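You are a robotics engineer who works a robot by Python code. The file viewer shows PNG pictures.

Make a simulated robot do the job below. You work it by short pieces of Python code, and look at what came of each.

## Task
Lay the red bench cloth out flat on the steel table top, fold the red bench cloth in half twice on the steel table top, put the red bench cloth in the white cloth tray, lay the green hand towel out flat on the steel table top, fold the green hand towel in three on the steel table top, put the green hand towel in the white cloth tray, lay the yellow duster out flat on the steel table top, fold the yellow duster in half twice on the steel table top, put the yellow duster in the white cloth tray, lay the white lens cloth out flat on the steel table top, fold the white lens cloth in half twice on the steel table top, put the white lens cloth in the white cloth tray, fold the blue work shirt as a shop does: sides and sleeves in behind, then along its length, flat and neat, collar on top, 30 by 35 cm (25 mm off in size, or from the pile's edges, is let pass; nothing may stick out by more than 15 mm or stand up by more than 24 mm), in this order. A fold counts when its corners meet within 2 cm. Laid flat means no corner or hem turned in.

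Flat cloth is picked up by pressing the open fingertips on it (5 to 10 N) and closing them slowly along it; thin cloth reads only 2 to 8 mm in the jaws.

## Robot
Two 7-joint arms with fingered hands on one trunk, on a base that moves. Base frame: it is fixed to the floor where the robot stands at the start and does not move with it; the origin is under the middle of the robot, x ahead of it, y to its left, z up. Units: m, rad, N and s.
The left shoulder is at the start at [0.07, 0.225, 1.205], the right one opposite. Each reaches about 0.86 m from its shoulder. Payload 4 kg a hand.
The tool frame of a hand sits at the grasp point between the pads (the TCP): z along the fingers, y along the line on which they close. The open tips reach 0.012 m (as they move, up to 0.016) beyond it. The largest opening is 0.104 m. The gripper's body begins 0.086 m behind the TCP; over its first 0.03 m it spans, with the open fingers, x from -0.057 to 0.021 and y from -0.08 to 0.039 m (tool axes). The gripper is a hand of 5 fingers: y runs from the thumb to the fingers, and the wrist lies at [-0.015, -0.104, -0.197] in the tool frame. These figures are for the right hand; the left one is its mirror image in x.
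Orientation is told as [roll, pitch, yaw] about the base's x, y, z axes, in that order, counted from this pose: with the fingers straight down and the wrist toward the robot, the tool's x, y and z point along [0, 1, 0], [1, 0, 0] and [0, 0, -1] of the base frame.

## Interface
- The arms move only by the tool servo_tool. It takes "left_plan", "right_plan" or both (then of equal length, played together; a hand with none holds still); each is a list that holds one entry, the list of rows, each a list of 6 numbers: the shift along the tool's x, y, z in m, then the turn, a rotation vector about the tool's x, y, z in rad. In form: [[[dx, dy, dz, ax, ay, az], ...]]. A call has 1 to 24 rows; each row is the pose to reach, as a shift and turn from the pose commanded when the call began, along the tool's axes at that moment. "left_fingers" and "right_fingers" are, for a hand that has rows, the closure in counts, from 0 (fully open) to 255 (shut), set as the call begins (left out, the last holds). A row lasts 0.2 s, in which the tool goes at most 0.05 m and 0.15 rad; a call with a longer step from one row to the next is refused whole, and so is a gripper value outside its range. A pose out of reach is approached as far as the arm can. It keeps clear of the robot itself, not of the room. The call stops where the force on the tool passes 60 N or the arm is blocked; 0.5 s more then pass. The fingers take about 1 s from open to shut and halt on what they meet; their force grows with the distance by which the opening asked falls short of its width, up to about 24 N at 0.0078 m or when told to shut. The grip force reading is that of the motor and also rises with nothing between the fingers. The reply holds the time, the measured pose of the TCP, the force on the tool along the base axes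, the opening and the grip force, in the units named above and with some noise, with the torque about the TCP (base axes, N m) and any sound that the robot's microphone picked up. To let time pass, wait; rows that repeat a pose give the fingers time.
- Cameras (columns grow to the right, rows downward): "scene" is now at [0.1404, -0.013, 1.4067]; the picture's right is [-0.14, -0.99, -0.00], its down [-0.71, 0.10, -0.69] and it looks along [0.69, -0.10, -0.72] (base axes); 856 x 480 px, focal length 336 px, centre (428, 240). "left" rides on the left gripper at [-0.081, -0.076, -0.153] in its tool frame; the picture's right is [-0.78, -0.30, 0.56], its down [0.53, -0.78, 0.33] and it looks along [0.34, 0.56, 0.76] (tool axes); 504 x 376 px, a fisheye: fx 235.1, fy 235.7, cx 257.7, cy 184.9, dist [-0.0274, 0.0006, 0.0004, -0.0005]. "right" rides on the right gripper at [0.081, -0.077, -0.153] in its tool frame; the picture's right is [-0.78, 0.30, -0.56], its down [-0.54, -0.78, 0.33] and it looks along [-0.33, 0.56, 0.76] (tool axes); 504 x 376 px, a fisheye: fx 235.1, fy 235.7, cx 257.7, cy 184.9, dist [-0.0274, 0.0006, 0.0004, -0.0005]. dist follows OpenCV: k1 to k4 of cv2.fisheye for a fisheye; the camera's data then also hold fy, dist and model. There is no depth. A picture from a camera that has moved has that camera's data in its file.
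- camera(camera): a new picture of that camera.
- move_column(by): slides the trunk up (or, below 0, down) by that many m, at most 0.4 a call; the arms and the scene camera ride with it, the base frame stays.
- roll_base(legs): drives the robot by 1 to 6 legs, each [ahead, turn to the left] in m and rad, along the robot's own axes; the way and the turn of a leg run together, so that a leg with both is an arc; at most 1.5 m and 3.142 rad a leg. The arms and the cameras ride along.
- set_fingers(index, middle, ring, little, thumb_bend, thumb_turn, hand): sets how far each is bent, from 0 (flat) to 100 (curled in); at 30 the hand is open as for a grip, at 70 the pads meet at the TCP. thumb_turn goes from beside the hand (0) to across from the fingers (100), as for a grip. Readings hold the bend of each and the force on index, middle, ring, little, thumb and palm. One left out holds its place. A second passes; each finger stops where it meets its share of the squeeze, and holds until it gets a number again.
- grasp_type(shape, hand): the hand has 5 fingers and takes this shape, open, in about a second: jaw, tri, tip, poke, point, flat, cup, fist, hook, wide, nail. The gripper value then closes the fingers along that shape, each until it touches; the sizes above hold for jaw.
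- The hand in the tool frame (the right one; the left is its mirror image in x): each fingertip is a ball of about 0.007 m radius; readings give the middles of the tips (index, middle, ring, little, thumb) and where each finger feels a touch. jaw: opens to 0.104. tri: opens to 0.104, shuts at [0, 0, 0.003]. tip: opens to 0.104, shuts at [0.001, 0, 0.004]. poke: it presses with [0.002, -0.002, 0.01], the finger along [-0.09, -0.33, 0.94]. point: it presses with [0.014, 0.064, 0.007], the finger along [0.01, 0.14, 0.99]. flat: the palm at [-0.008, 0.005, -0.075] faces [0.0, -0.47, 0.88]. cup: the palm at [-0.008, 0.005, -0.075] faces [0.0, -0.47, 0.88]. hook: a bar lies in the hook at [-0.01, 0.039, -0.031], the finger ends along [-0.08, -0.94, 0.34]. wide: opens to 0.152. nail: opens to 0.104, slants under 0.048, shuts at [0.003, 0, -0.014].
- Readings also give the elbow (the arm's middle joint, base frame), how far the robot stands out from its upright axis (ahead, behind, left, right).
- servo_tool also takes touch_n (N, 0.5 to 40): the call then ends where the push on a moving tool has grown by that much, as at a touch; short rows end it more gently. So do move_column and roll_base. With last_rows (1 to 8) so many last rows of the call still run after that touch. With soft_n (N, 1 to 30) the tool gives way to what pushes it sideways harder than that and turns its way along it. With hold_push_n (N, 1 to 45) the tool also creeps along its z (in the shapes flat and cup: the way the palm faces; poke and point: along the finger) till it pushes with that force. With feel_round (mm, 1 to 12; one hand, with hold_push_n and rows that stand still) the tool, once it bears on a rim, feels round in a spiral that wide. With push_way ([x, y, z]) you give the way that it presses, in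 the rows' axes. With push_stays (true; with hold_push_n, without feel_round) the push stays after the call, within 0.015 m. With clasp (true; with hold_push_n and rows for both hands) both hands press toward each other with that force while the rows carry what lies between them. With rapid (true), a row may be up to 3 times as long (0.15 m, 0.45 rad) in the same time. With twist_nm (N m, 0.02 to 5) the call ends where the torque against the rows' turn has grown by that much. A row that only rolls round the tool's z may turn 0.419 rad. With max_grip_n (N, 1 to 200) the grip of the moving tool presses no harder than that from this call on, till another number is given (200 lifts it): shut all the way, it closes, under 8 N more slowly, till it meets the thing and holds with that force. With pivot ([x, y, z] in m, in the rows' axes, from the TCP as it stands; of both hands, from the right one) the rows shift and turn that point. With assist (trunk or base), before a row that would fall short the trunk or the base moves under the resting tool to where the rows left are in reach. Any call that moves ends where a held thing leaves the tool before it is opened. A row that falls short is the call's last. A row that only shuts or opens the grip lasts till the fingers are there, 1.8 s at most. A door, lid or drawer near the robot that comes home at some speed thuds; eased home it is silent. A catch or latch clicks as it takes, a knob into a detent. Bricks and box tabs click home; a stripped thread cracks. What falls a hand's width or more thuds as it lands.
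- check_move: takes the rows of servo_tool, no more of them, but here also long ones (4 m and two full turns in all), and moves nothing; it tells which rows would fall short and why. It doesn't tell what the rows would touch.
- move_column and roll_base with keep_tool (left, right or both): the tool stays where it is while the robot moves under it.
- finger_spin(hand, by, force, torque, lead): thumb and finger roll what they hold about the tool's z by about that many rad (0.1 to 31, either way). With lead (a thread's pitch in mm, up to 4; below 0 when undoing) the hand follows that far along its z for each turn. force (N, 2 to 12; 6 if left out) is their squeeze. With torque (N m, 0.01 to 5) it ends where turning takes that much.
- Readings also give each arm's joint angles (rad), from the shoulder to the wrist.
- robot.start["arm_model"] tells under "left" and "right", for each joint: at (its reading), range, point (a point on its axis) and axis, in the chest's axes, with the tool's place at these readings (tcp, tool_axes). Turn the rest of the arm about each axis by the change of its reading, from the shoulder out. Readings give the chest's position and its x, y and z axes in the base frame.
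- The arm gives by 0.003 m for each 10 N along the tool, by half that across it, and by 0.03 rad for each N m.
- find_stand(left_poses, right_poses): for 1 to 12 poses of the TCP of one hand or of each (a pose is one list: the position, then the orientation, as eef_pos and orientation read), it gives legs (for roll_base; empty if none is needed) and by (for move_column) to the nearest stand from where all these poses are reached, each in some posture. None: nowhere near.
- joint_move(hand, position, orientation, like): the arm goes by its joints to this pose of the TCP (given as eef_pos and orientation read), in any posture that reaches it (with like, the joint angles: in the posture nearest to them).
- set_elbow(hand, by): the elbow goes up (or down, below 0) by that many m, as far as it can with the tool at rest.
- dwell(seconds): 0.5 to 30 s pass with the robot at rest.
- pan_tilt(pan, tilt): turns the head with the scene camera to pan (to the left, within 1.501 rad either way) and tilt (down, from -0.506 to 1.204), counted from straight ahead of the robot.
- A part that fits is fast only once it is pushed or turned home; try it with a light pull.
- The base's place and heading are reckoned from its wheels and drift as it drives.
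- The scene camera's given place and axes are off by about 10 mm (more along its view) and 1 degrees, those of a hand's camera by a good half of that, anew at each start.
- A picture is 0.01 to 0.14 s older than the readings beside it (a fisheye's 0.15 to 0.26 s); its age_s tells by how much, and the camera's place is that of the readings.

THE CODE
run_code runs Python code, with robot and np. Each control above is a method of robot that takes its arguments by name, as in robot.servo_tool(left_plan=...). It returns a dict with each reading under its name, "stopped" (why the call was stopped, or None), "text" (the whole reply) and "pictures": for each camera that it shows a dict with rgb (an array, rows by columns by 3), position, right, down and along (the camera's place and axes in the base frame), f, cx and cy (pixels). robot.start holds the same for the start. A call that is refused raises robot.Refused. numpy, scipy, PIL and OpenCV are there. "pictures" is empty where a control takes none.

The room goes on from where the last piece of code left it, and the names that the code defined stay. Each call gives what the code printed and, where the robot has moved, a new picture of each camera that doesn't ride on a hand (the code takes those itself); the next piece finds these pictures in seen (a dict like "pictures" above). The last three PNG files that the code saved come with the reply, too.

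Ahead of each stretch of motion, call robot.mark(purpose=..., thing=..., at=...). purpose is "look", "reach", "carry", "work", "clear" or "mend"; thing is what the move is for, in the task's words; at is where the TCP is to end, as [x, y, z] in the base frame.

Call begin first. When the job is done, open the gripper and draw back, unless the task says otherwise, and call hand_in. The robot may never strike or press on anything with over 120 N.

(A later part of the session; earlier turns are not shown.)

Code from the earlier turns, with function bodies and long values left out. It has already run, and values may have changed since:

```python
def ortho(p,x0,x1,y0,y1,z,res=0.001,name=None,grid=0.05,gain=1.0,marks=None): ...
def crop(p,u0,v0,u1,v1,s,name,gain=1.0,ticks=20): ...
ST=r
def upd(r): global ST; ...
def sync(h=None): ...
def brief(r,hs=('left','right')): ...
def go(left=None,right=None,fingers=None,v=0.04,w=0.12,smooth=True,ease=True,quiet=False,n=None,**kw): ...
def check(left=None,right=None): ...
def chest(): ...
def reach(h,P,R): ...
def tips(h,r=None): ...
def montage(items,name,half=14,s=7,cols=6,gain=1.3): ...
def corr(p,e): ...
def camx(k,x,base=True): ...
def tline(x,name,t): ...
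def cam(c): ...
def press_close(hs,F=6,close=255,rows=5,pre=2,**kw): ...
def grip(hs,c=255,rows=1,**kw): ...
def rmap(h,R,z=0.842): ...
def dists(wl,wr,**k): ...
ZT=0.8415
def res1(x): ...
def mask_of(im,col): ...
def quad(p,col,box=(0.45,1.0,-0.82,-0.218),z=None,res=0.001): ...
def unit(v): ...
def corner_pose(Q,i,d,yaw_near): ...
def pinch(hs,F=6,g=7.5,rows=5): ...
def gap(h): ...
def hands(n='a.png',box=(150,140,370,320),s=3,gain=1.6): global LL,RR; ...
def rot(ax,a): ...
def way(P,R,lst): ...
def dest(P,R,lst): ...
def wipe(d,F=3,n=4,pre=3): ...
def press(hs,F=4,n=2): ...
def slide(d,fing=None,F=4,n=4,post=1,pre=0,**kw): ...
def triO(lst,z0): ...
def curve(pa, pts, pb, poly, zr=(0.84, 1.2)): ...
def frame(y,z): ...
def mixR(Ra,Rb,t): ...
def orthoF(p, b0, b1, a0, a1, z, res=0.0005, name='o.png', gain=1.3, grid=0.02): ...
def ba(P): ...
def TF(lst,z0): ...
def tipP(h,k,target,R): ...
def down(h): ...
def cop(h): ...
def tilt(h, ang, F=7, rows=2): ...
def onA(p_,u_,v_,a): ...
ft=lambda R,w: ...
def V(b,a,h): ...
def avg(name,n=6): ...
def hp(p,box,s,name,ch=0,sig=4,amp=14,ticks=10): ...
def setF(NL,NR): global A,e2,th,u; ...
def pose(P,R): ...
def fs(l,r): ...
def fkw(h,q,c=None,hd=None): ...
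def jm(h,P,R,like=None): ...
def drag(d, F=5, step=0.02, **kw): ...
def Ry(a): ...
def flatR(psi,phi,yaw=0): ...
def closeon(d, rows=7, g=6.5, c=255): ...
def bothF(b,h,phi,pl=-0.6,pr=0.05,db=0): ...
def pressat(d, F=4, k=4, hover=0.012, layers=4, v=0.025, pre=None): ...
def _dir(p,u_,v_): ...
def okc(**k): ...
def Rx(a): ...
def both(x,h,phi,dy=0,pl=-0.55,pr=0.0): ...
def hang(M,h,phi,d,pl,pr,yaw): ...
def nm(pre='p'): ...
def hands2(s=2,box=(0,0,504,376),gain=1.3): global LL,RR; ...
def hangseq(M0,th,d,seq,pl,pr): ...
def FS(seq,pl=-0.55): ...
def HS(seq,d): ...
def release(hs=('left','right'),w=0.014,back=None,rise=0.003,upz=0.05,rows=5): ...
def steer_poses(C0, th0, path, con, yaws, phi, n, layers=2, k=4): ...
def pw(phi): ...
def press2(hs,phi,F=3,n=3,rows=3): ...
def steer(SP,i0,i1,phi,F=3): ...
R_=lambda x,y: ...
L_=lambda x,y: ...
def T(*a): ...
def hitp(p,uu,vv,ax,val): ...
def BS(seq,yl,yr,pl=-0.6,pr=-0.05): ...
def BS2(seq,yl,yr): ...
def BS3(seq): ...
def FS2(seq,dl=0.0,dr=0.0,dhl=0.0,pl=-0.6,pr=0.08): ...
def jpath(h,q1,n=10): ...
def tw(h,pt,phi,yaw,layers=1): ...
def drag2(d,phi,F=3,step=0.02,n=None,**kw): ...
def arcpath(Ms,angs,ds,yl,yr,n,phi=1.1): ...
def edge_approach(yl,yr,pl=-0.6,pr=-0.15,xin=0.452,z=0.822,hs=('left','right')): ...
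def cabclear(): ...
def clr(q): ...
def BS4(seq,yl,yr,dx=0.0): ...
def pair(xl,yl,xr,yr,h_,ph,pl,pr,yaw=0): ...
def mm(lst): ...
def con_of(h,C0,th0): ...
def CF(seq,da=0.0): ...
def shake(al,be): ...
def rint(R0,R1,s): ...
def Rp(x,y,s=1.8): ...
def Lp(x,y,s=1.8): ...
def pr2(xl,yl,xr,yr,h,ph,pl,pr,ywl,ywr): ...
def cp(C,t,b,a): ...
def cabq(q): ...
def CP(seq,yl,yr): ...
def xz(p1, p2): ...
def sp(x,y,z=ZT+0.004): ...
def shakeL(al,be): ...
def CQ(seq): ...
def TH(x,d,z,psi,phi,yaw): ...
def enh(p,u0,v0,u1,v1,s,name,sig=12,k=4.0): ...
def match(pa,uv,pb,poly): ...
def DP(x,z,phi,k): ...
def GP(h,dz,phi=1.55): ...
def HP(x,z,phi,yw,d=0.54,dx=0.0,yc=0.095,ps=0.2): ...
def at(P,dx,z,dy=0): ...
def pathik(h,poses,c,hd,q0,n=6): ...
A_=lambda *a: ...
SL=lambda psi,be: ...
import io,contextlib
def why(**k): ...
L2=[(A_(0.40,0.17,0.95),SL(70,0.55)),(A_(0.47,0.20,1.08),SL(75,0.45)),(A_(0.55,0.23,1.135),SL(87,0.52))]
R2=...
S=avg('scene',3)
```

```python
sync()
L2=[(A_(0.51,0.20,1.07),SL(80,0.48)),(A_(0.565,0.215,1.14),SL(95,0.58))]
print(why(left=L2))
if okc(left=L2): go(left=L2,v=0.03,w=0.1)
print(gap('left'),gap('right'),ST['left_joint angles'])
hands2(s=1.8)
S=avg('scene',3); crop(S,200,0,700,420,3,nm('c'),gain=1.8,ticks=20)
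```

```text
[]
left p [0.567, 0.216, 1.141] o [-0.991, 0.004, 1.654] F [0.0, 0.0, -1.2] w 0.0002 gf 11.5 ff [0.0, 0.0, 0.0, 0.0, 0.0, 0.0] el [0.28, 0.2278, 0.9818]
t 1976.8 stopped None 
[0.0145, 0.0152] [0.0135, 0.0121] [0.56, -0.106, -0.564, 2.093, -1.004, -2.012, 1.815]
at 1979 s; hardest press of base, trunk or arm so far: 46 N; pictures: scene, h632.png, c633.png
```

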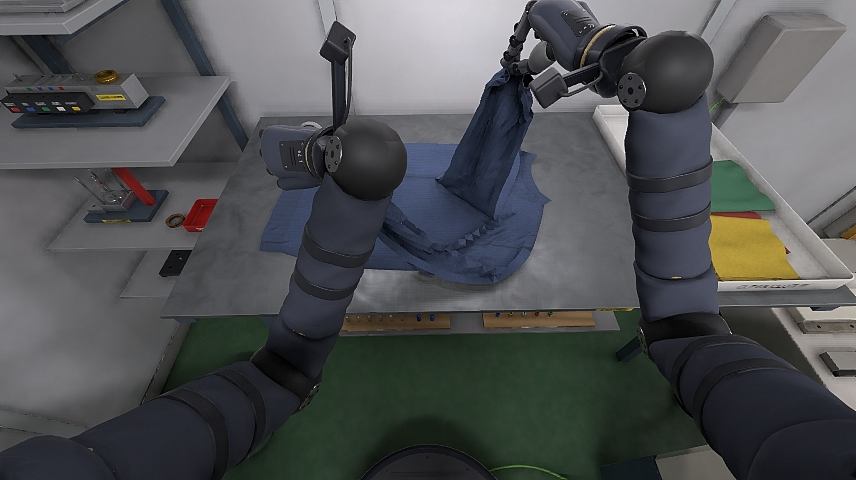

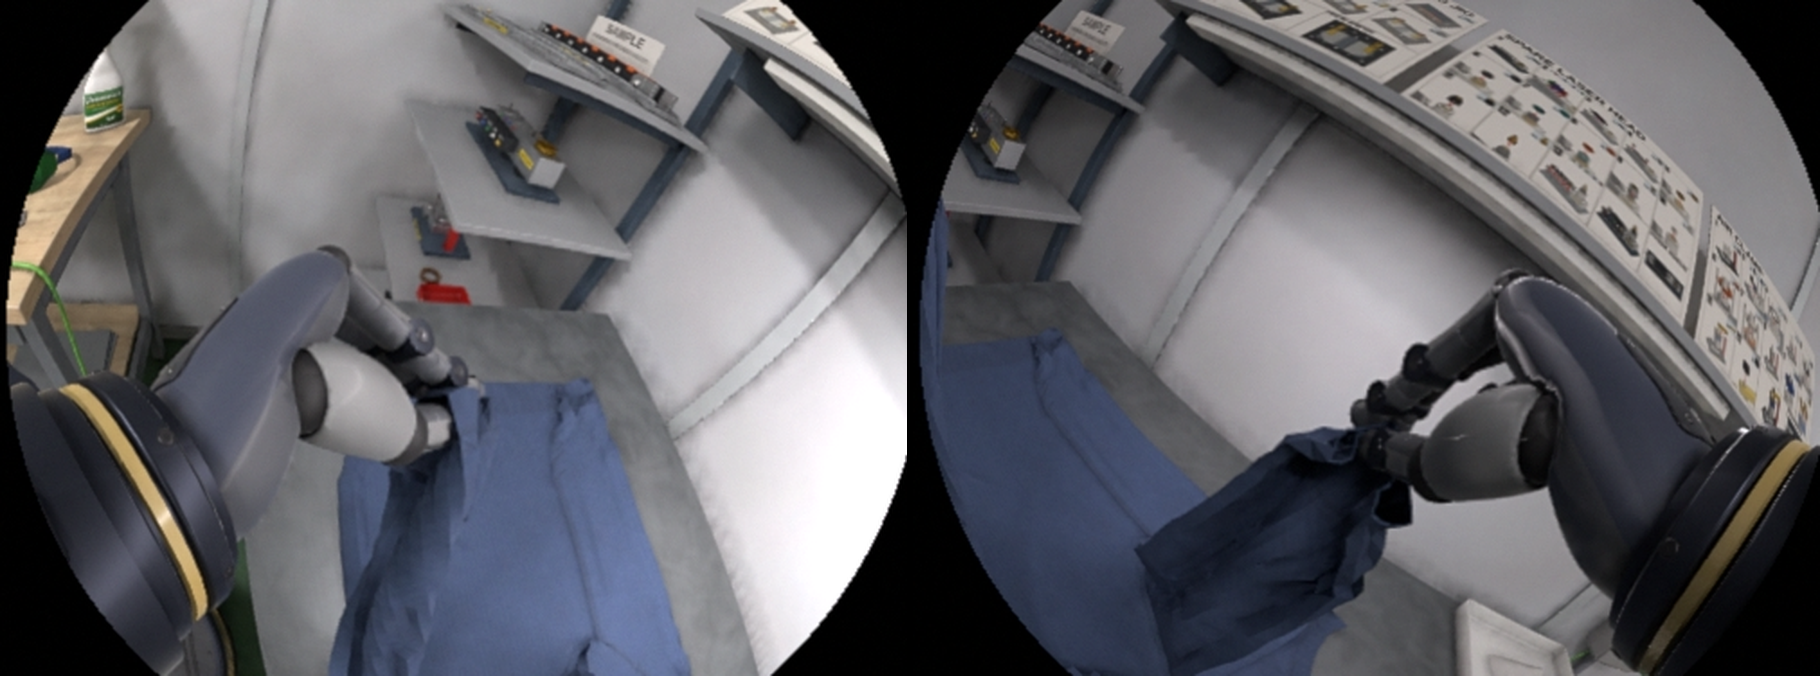

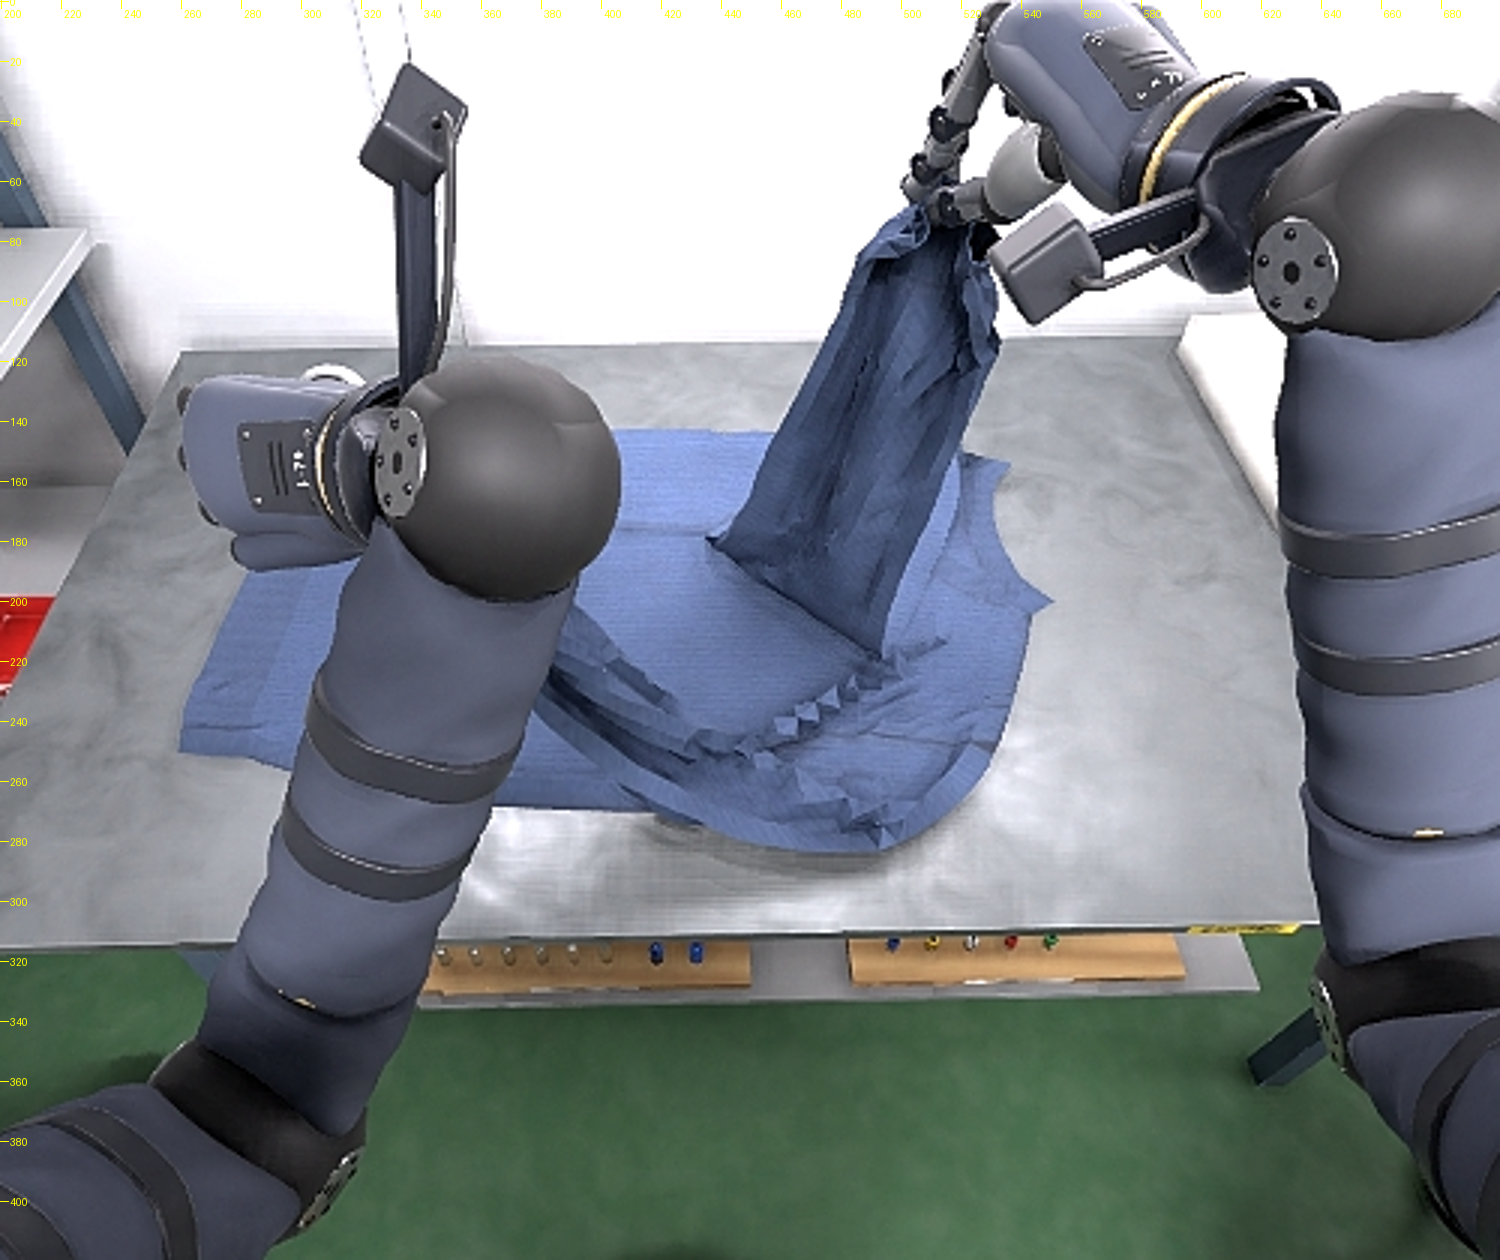

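```python
S=avg('scene',6); LL=avg('left',4); RR=avg('right',4)
enh(S,360,170,560,300,8,nm('c'),12,2.5)
crop(LL,120,170,400,376,5,nm('c'),gain=2.0,ticks=20)
ortho(S,0.42,1.05,-0.35,0.5,ZT+0.003,res=0.0008,name=nm('o'),gain=2.3)
```

```text
at 1979 s; hardest press of base, trunk or arm so far: 46 N; pictures: c634.png, c635.png, o636.png
```

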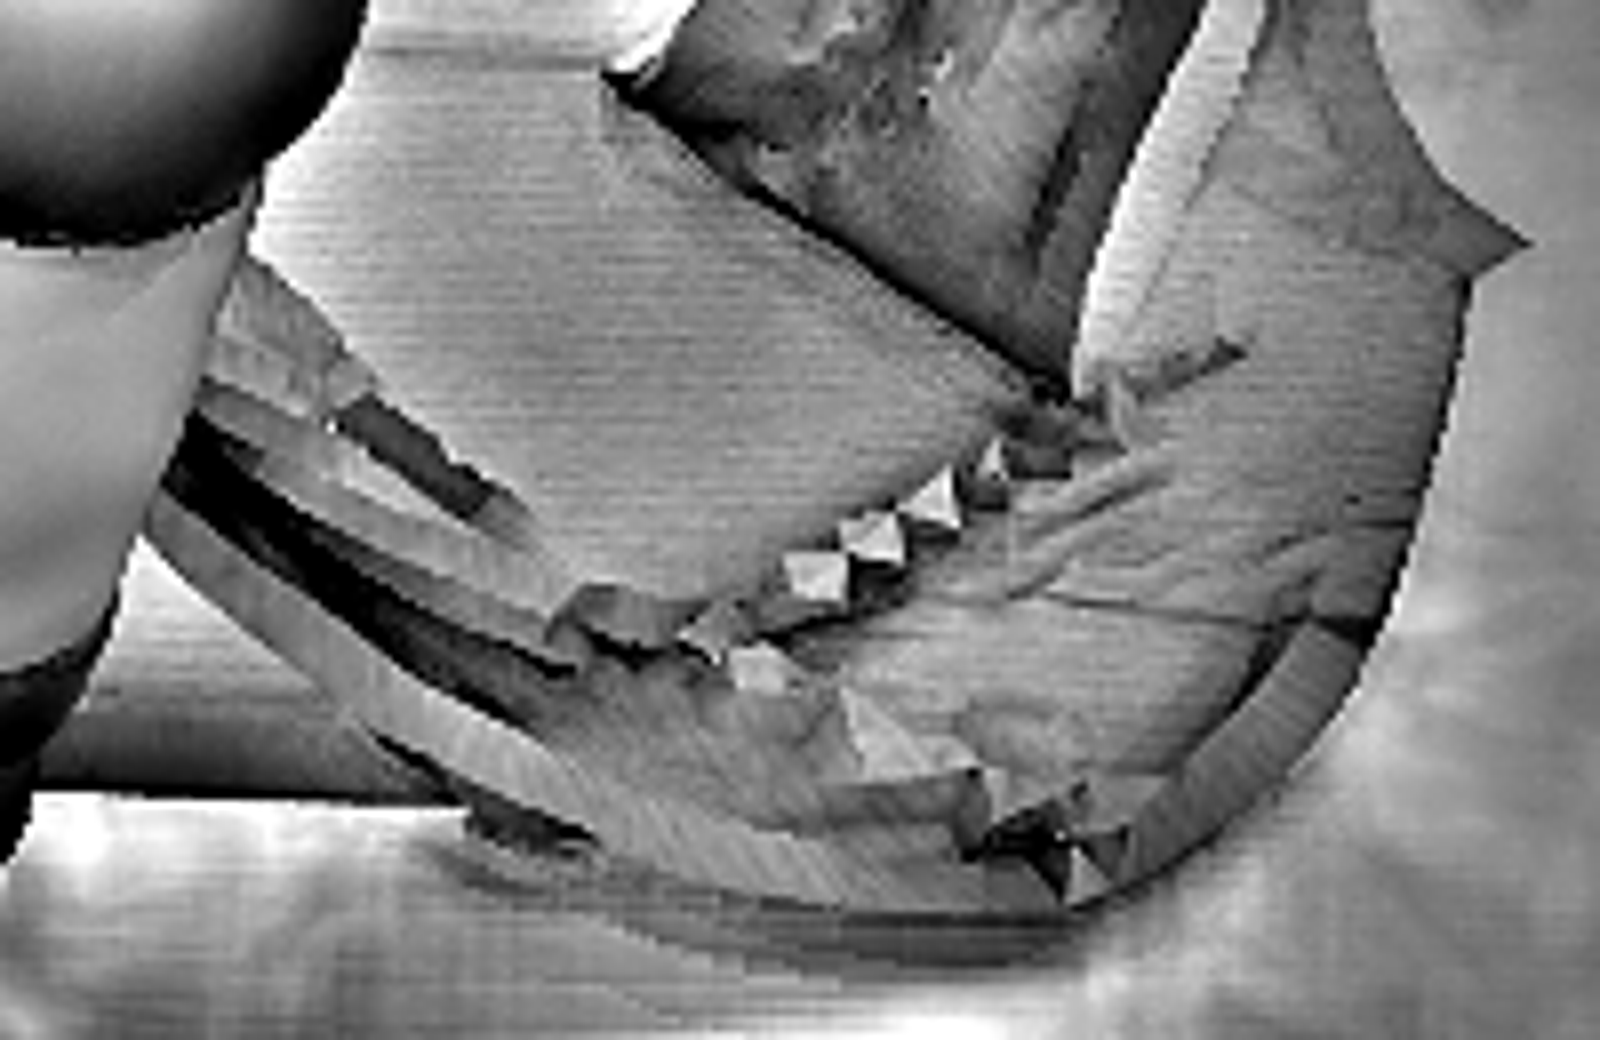

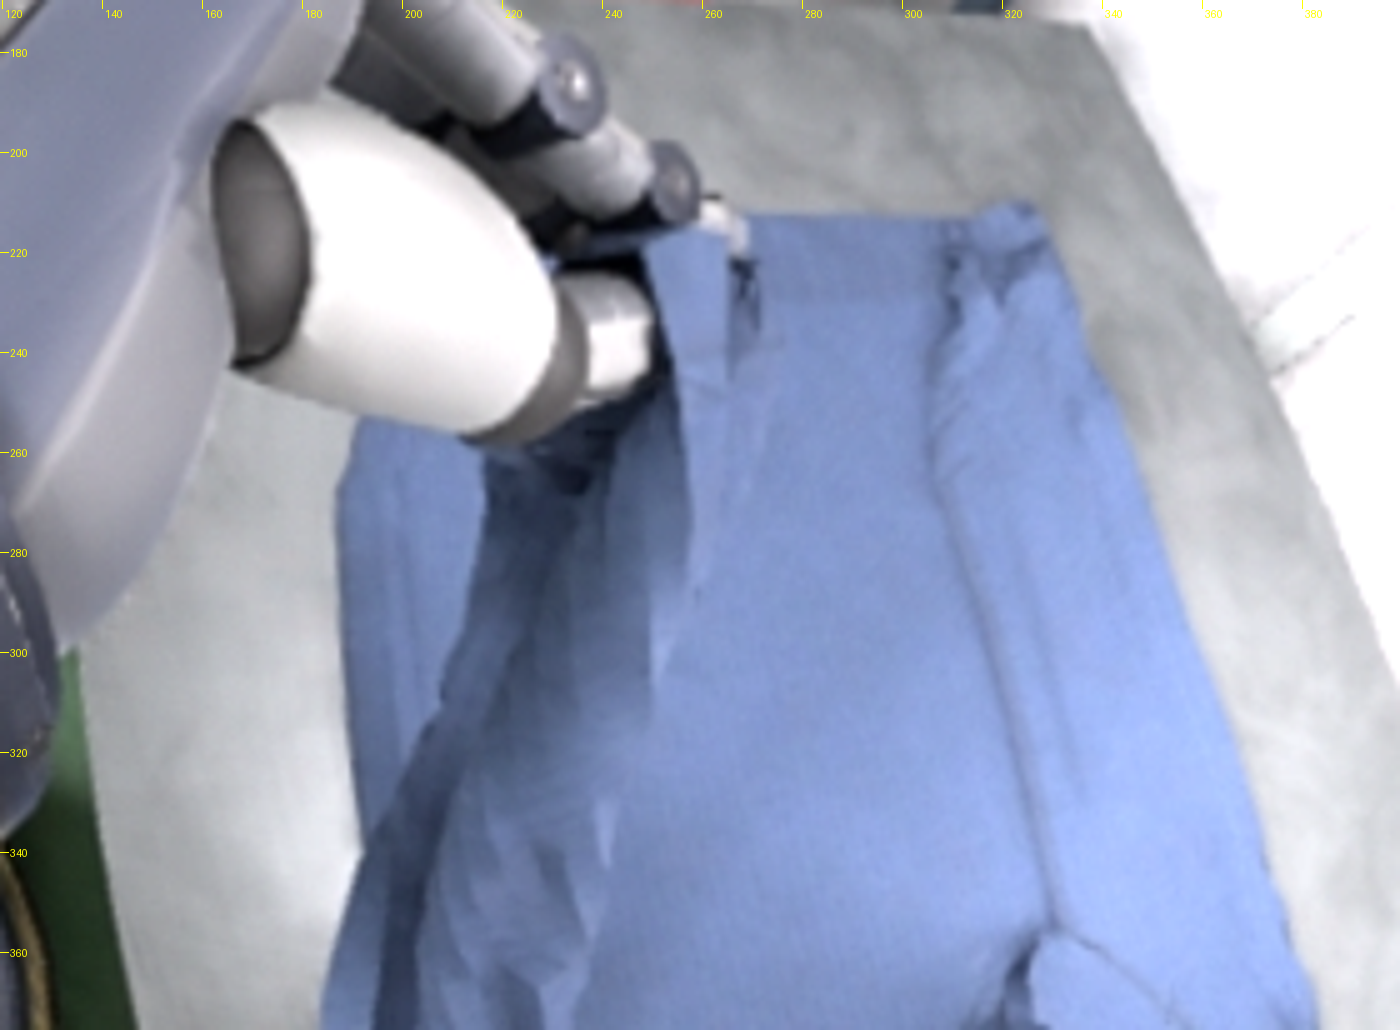

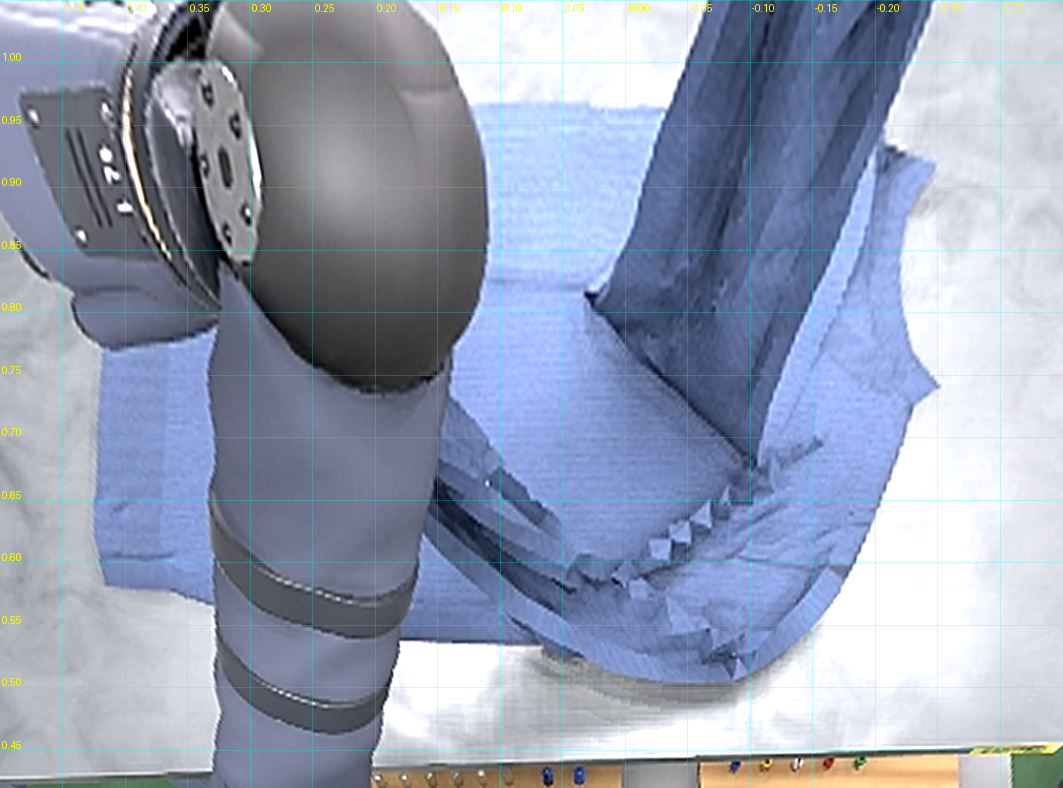

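```python
r=upd(robot.roll_base(legs=[[0.165,0.0]])); sync(); brief(r); print(chest(),gap('left'),gap('right'))
hands2(s=1.8)
S=avg('scene',4); crop(S,150,60,700,480,3,nm('c'),gain=1.8,ticks=20)
```

```text
left p [0.7284, 0.2225, 1.1401] o [-0.991, 0.003, 1.662] F [-0.5, 0.4, -0.3] w 0.0002 gf 12.5 ff [0.0, 0.1, 0.0, 0.1, 0.1, 0.1] el [0.4393, 0.2338, 0.9826]
right p [0.8205, -0.0686, 1.2094] o [0.005, -0.762, 0.402] F [-0.1, -0.4, -1.2] w 0.0 gf 11.8 ff [0.1, 0.1, 0.1, 0.0, 0.0, 0.1] el [0.4852, -0.2701, 1.0245]
t 1981.0 stopped None 
(array([0.1902, 0.0461, 1.2515]), 0.028) [0.0145, 0.0152] [0.0135, 0.0121]
at 1984 s; hardest press of base, trunk or arm so far: 46 N; pictures: scene, h637.png, c638.png
```

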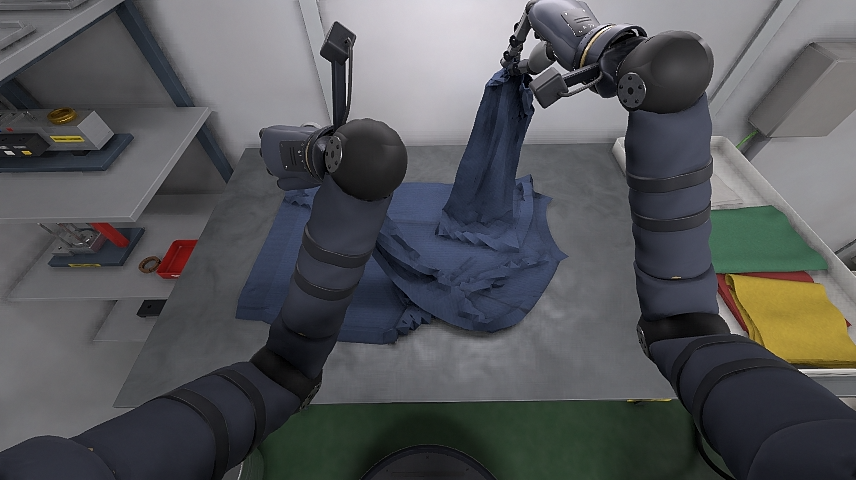

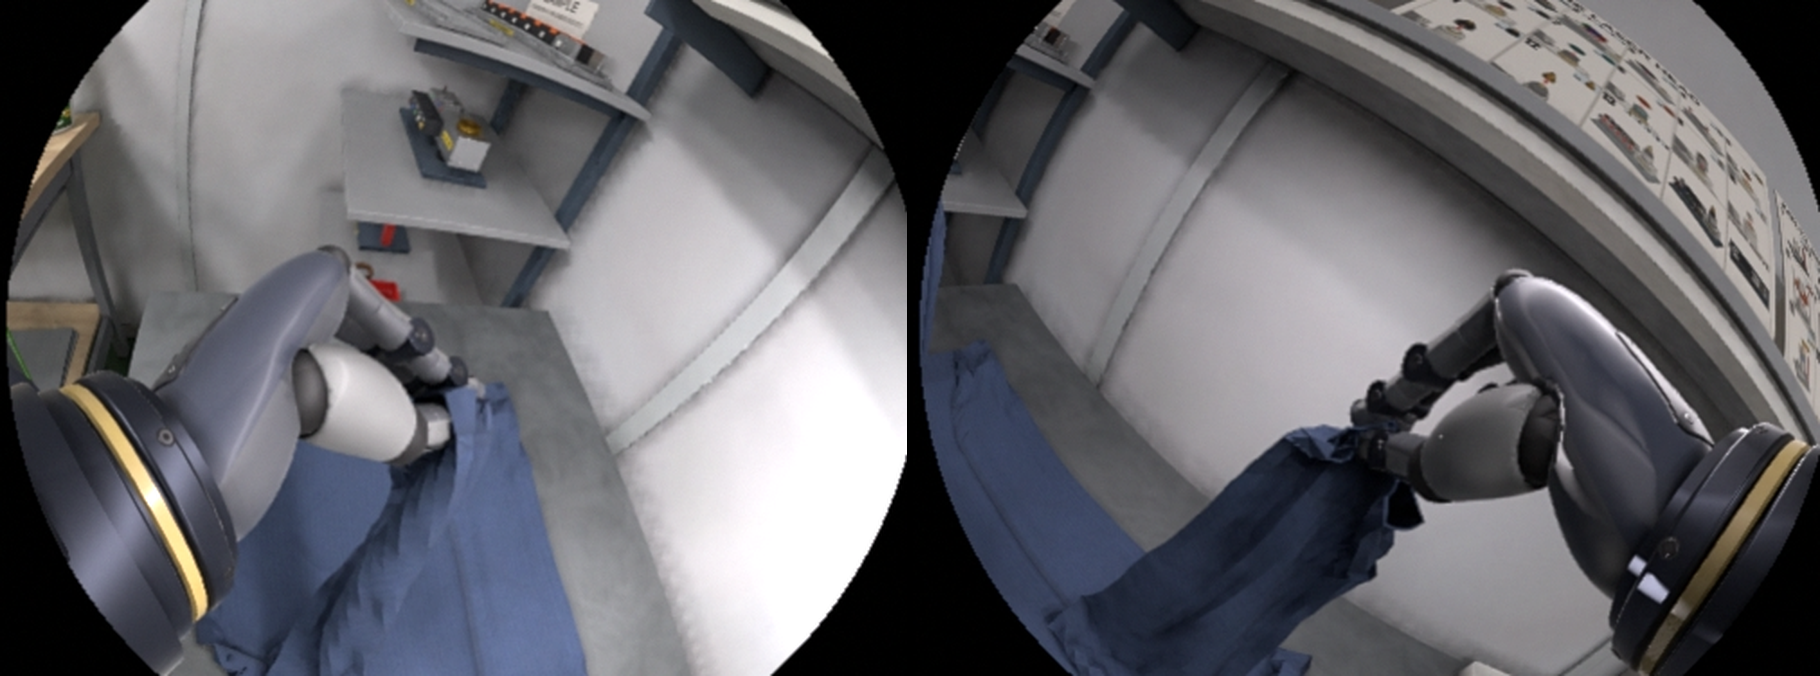

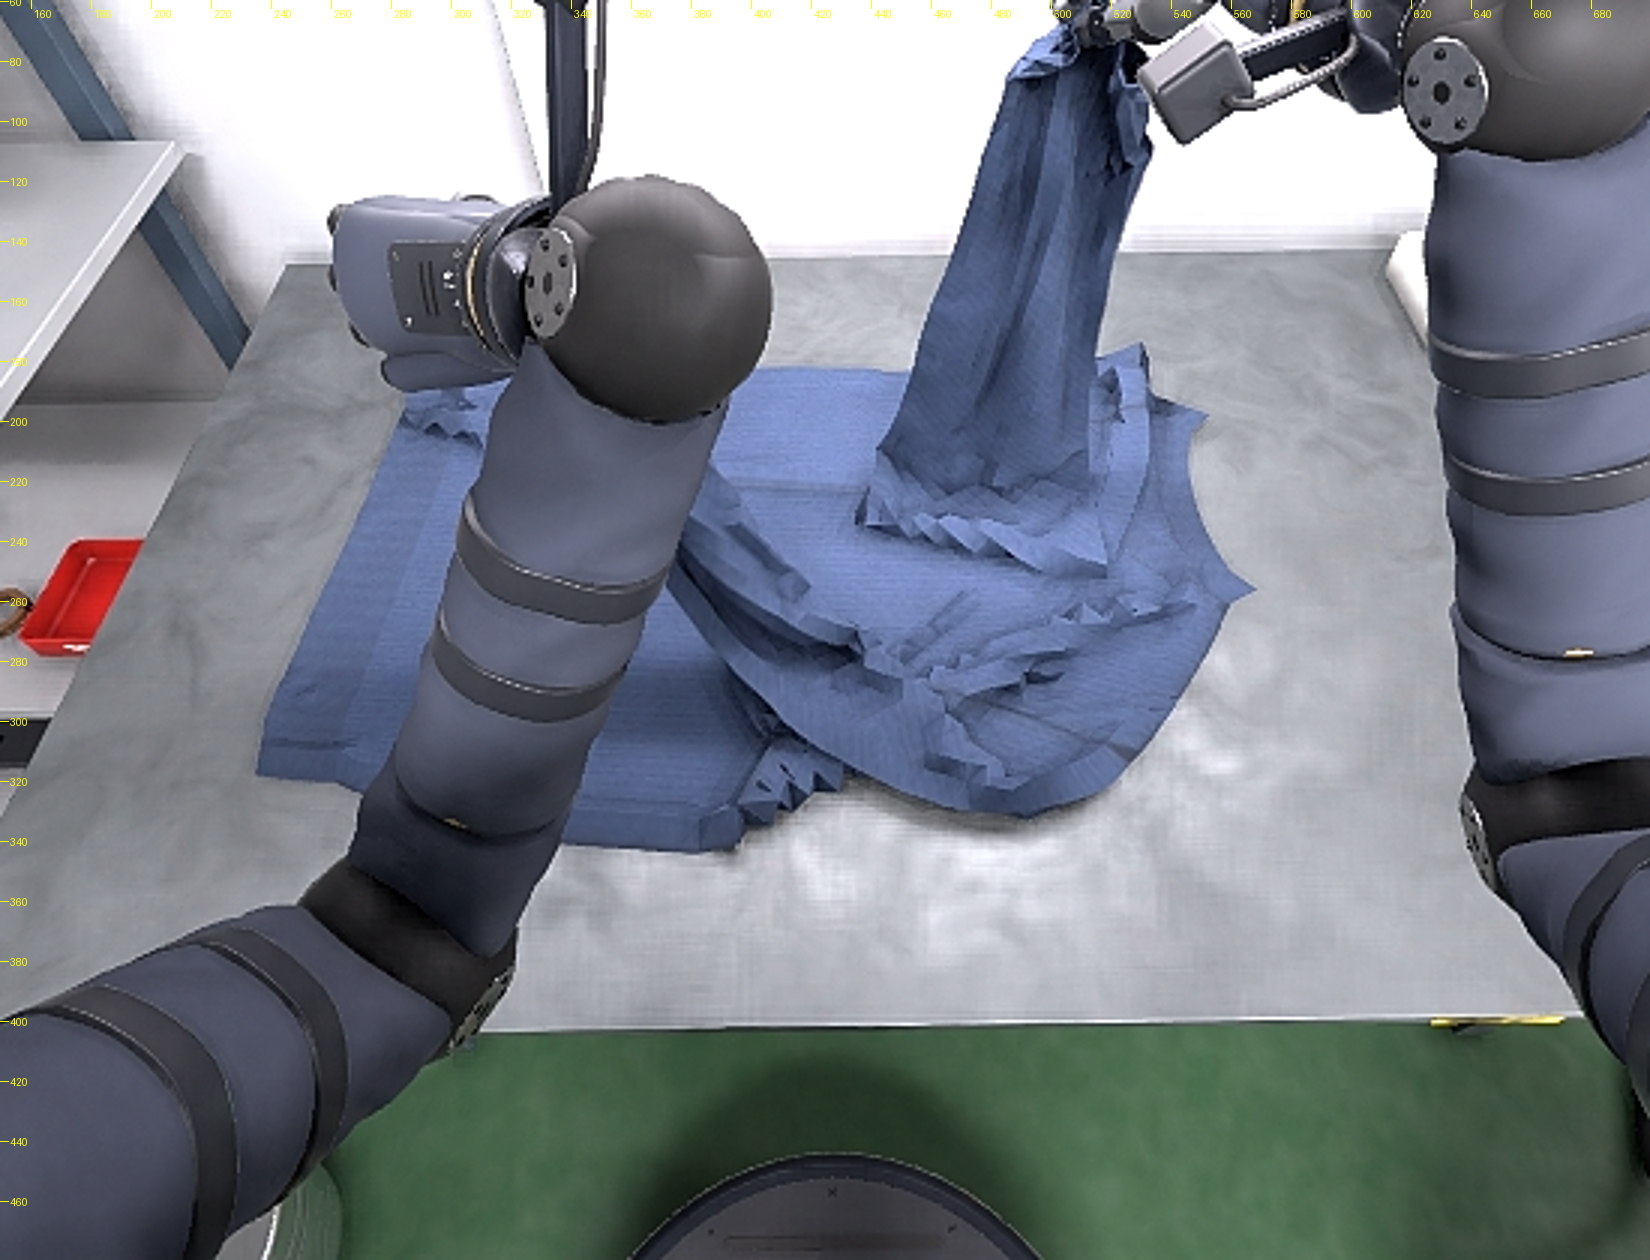

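```python
robot.mark(purpose='mend',thing='blue work shirt (straighten near sleeve)',at=[0.32,0.17,1.19])
r=upd(robot.roll_base(legs=[[-0.175,0.0]])); sync(); brief(r); print(chest())
L2=[(A_(0.575,0.19,1.215),SL(100,0.55))]
R2=[(A_(0.635,-0.08,1.195),flatR(0,0.85,0.4))]
print(why(left=L2,right=R2))
if okc(left=L2,right=R2): go(left=L2,right=R2,v=0.025,w=0.1)
print(gap('left'),gap('right'),ST['left_joint angles'])
S=avg('scene',4); crop(S,200,0,700,420,3,nm('c'),gain=1.8,ticks=20)
```

```text
left p [0.5465, 0.2182, 1.1417] o [-0.996, 0.003, 1.664] F [0.0, -1.1, 0.0] w 0.0002 gf 11.9 ff [0.0, 0.1, 0.0, 0.0, 0.0, 0.0] el [0.2609, 0.2299, 0.9845]
right p [0.6383, -0.0737, 1.2111] o [0.005, -0.765, 0.406] F [-0.1, 0.4, -0.4] w 0.0 gf 11.8 ff [0.0, 0.2, 0.0, 0.0, 0.1, 0.0] el [0.3095, -0.278, 1.0268]
t 1986.0 stopped None 
(array([0.0082, 0.0421, 1.2504]), 0.033)
["left hand would fall short: row 1 (row 1: the arm would meet the robot's body; short by 0.033 m and 0.035 rad; the last pose is in reach with the trunk moved by 0.05 m; with assist the robot looks for a place from which the rows a"]
[0.0145, 0.0152] [0.0135, 0.0121] [0.559, -0.103, -0.565, 2.093, -1.002, -2.009, 1.817]
at 1989 s; hardest press of base, trunk or arm so far: 46 N; pictures: scene, c639.png
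```

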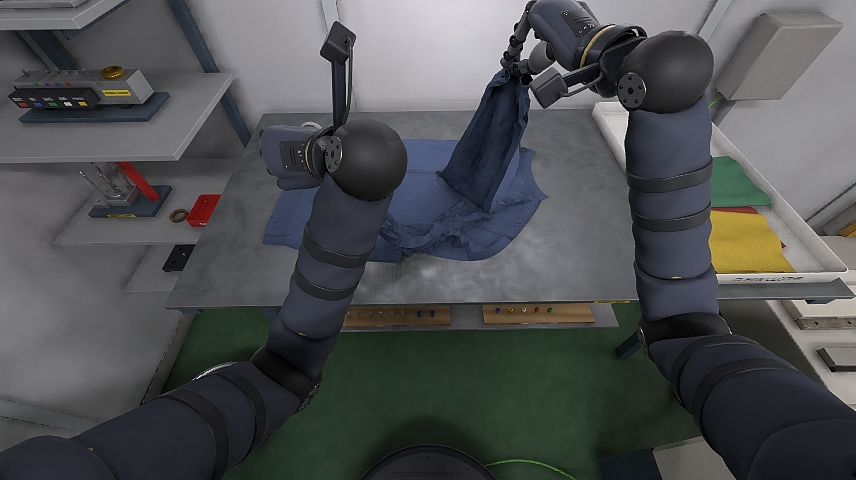

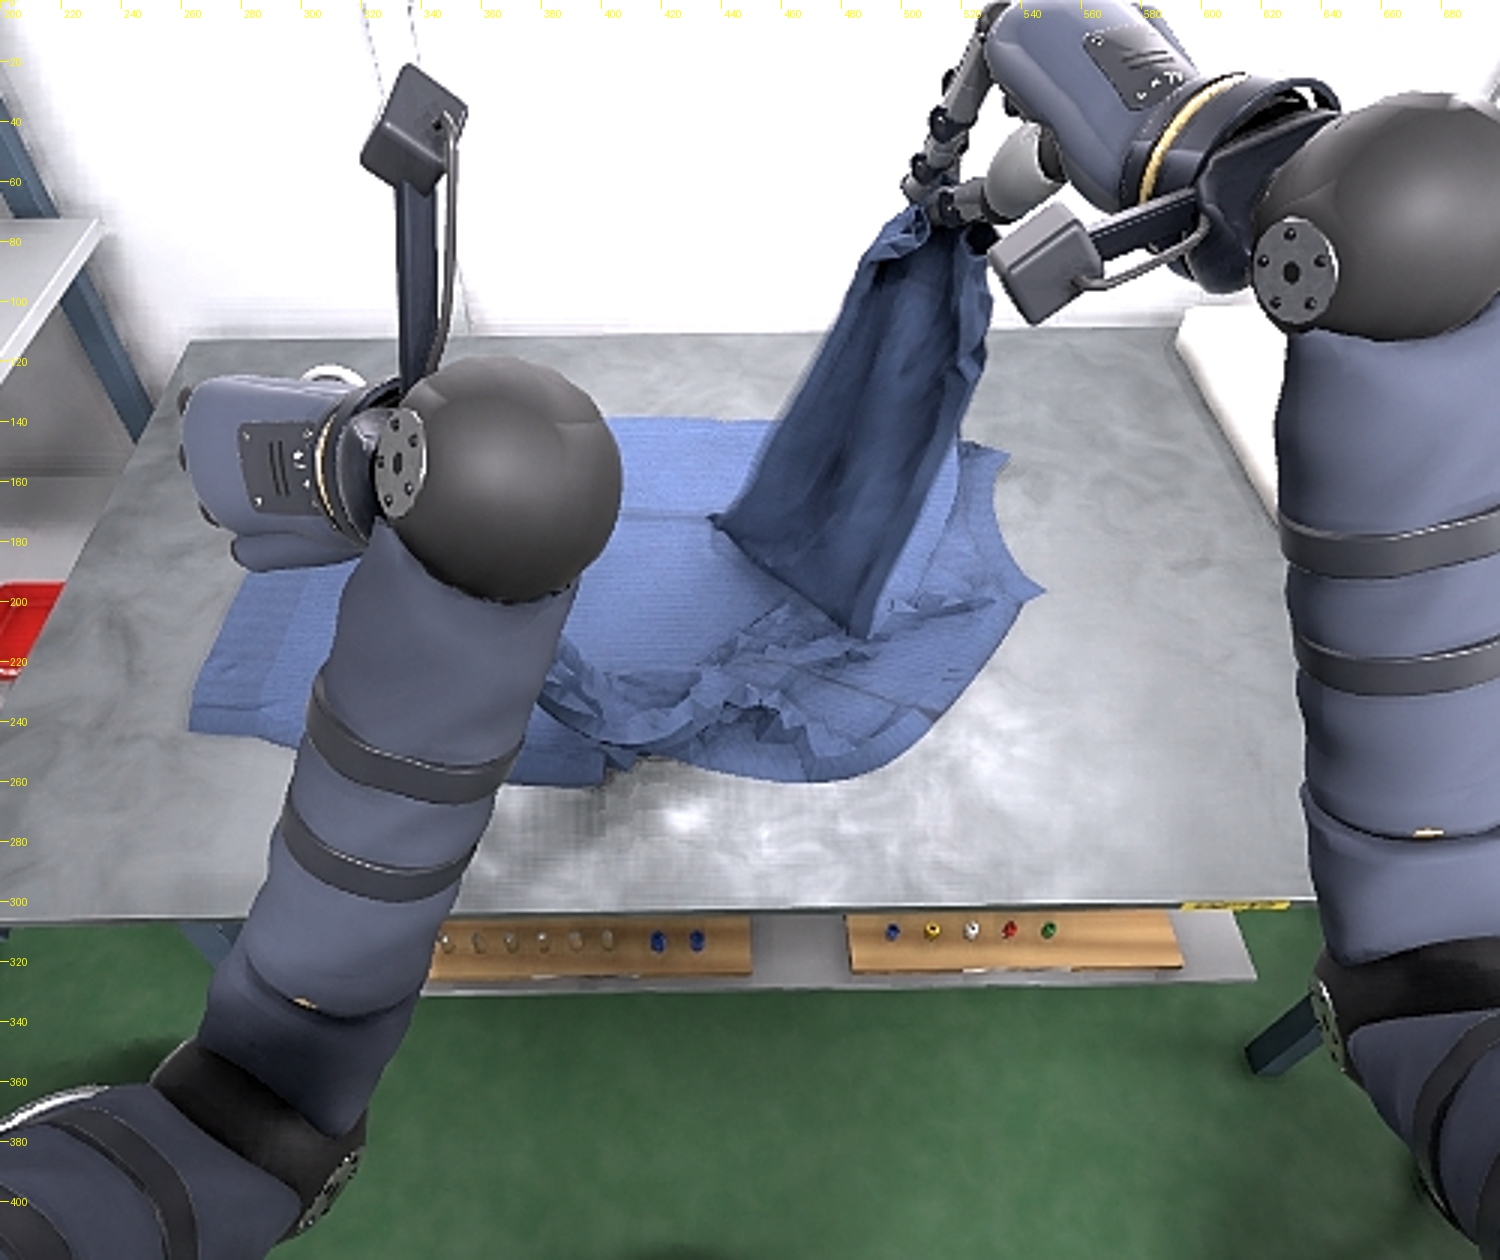

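```python
r=upd(robot.roll_base(legs=[[-0.18,-0.04]],keep_tool='right')); sync(); brief(r); print(chest())
r=upd(robot.move_column(by=0.06,keep_tool='right')); sync(); brief(r); print(chest(),gap('left'),gap('right'))
hands2(s=1.8)
S=avg('scene',4); crop(S,250,40,600,320,5,nm('c'),gain=1.8,ticks=20)
```

```text
left p [0.3764, 0.1945, 1.1406] o [-0.993, 0.003, 1.624] F [0.6, -0.2, -1.0] w 0.0002 gf 12.0 ff [0.1, 0.0, 0.1, 0.1, 0.0, 0.1] el [0.0902, 0.2147, 0.9847]
right p [0.6409, -0.0723, 1.2103] o [0.005, -0.759, 0.405] F [0.7, 0.1, -0.2] w 0.0 gf 12.0 ff [0.0, 0.0, 0.1, 0.0, 0.0, 0.0] el [0.1994, -0.237, 1.1209]
t 1993.7 stopped None 
(array([-0.1695,  0.0396,  1.2514]), -0.01)
left p [0.3766, 0.194, 1.199] o [-0.991, 0.003, 1.625] F [0.4, -0.4, -0.7] w 0.0002 gf 12.2 ff [0.0, 0.1, 0.0, 0.0, 0.0, 0.0] el [0.0905, 0.2142, 1.0423]
right p [0.6409, -0.0728, 1.2111] o [0.007, -0.759, 0.404] F [-0.5, -0.2, 0.3] w 0.0 gf 11.9 ff [0.0, 0.0, 0.0, 0.0, 0.0, 0.0] el [0.1804, -0.2406, 1.1473]
t 1995.6 stopped None 
(array([-0.1688,  0.0389,  1.3088]), -0.01) [0.0145, 0.0152] [0.0135, 0.0121]
at 1998 s; hardest press of base, trunk or arm so far: 46 N; pictures: scene, h640.png, c641.png
```

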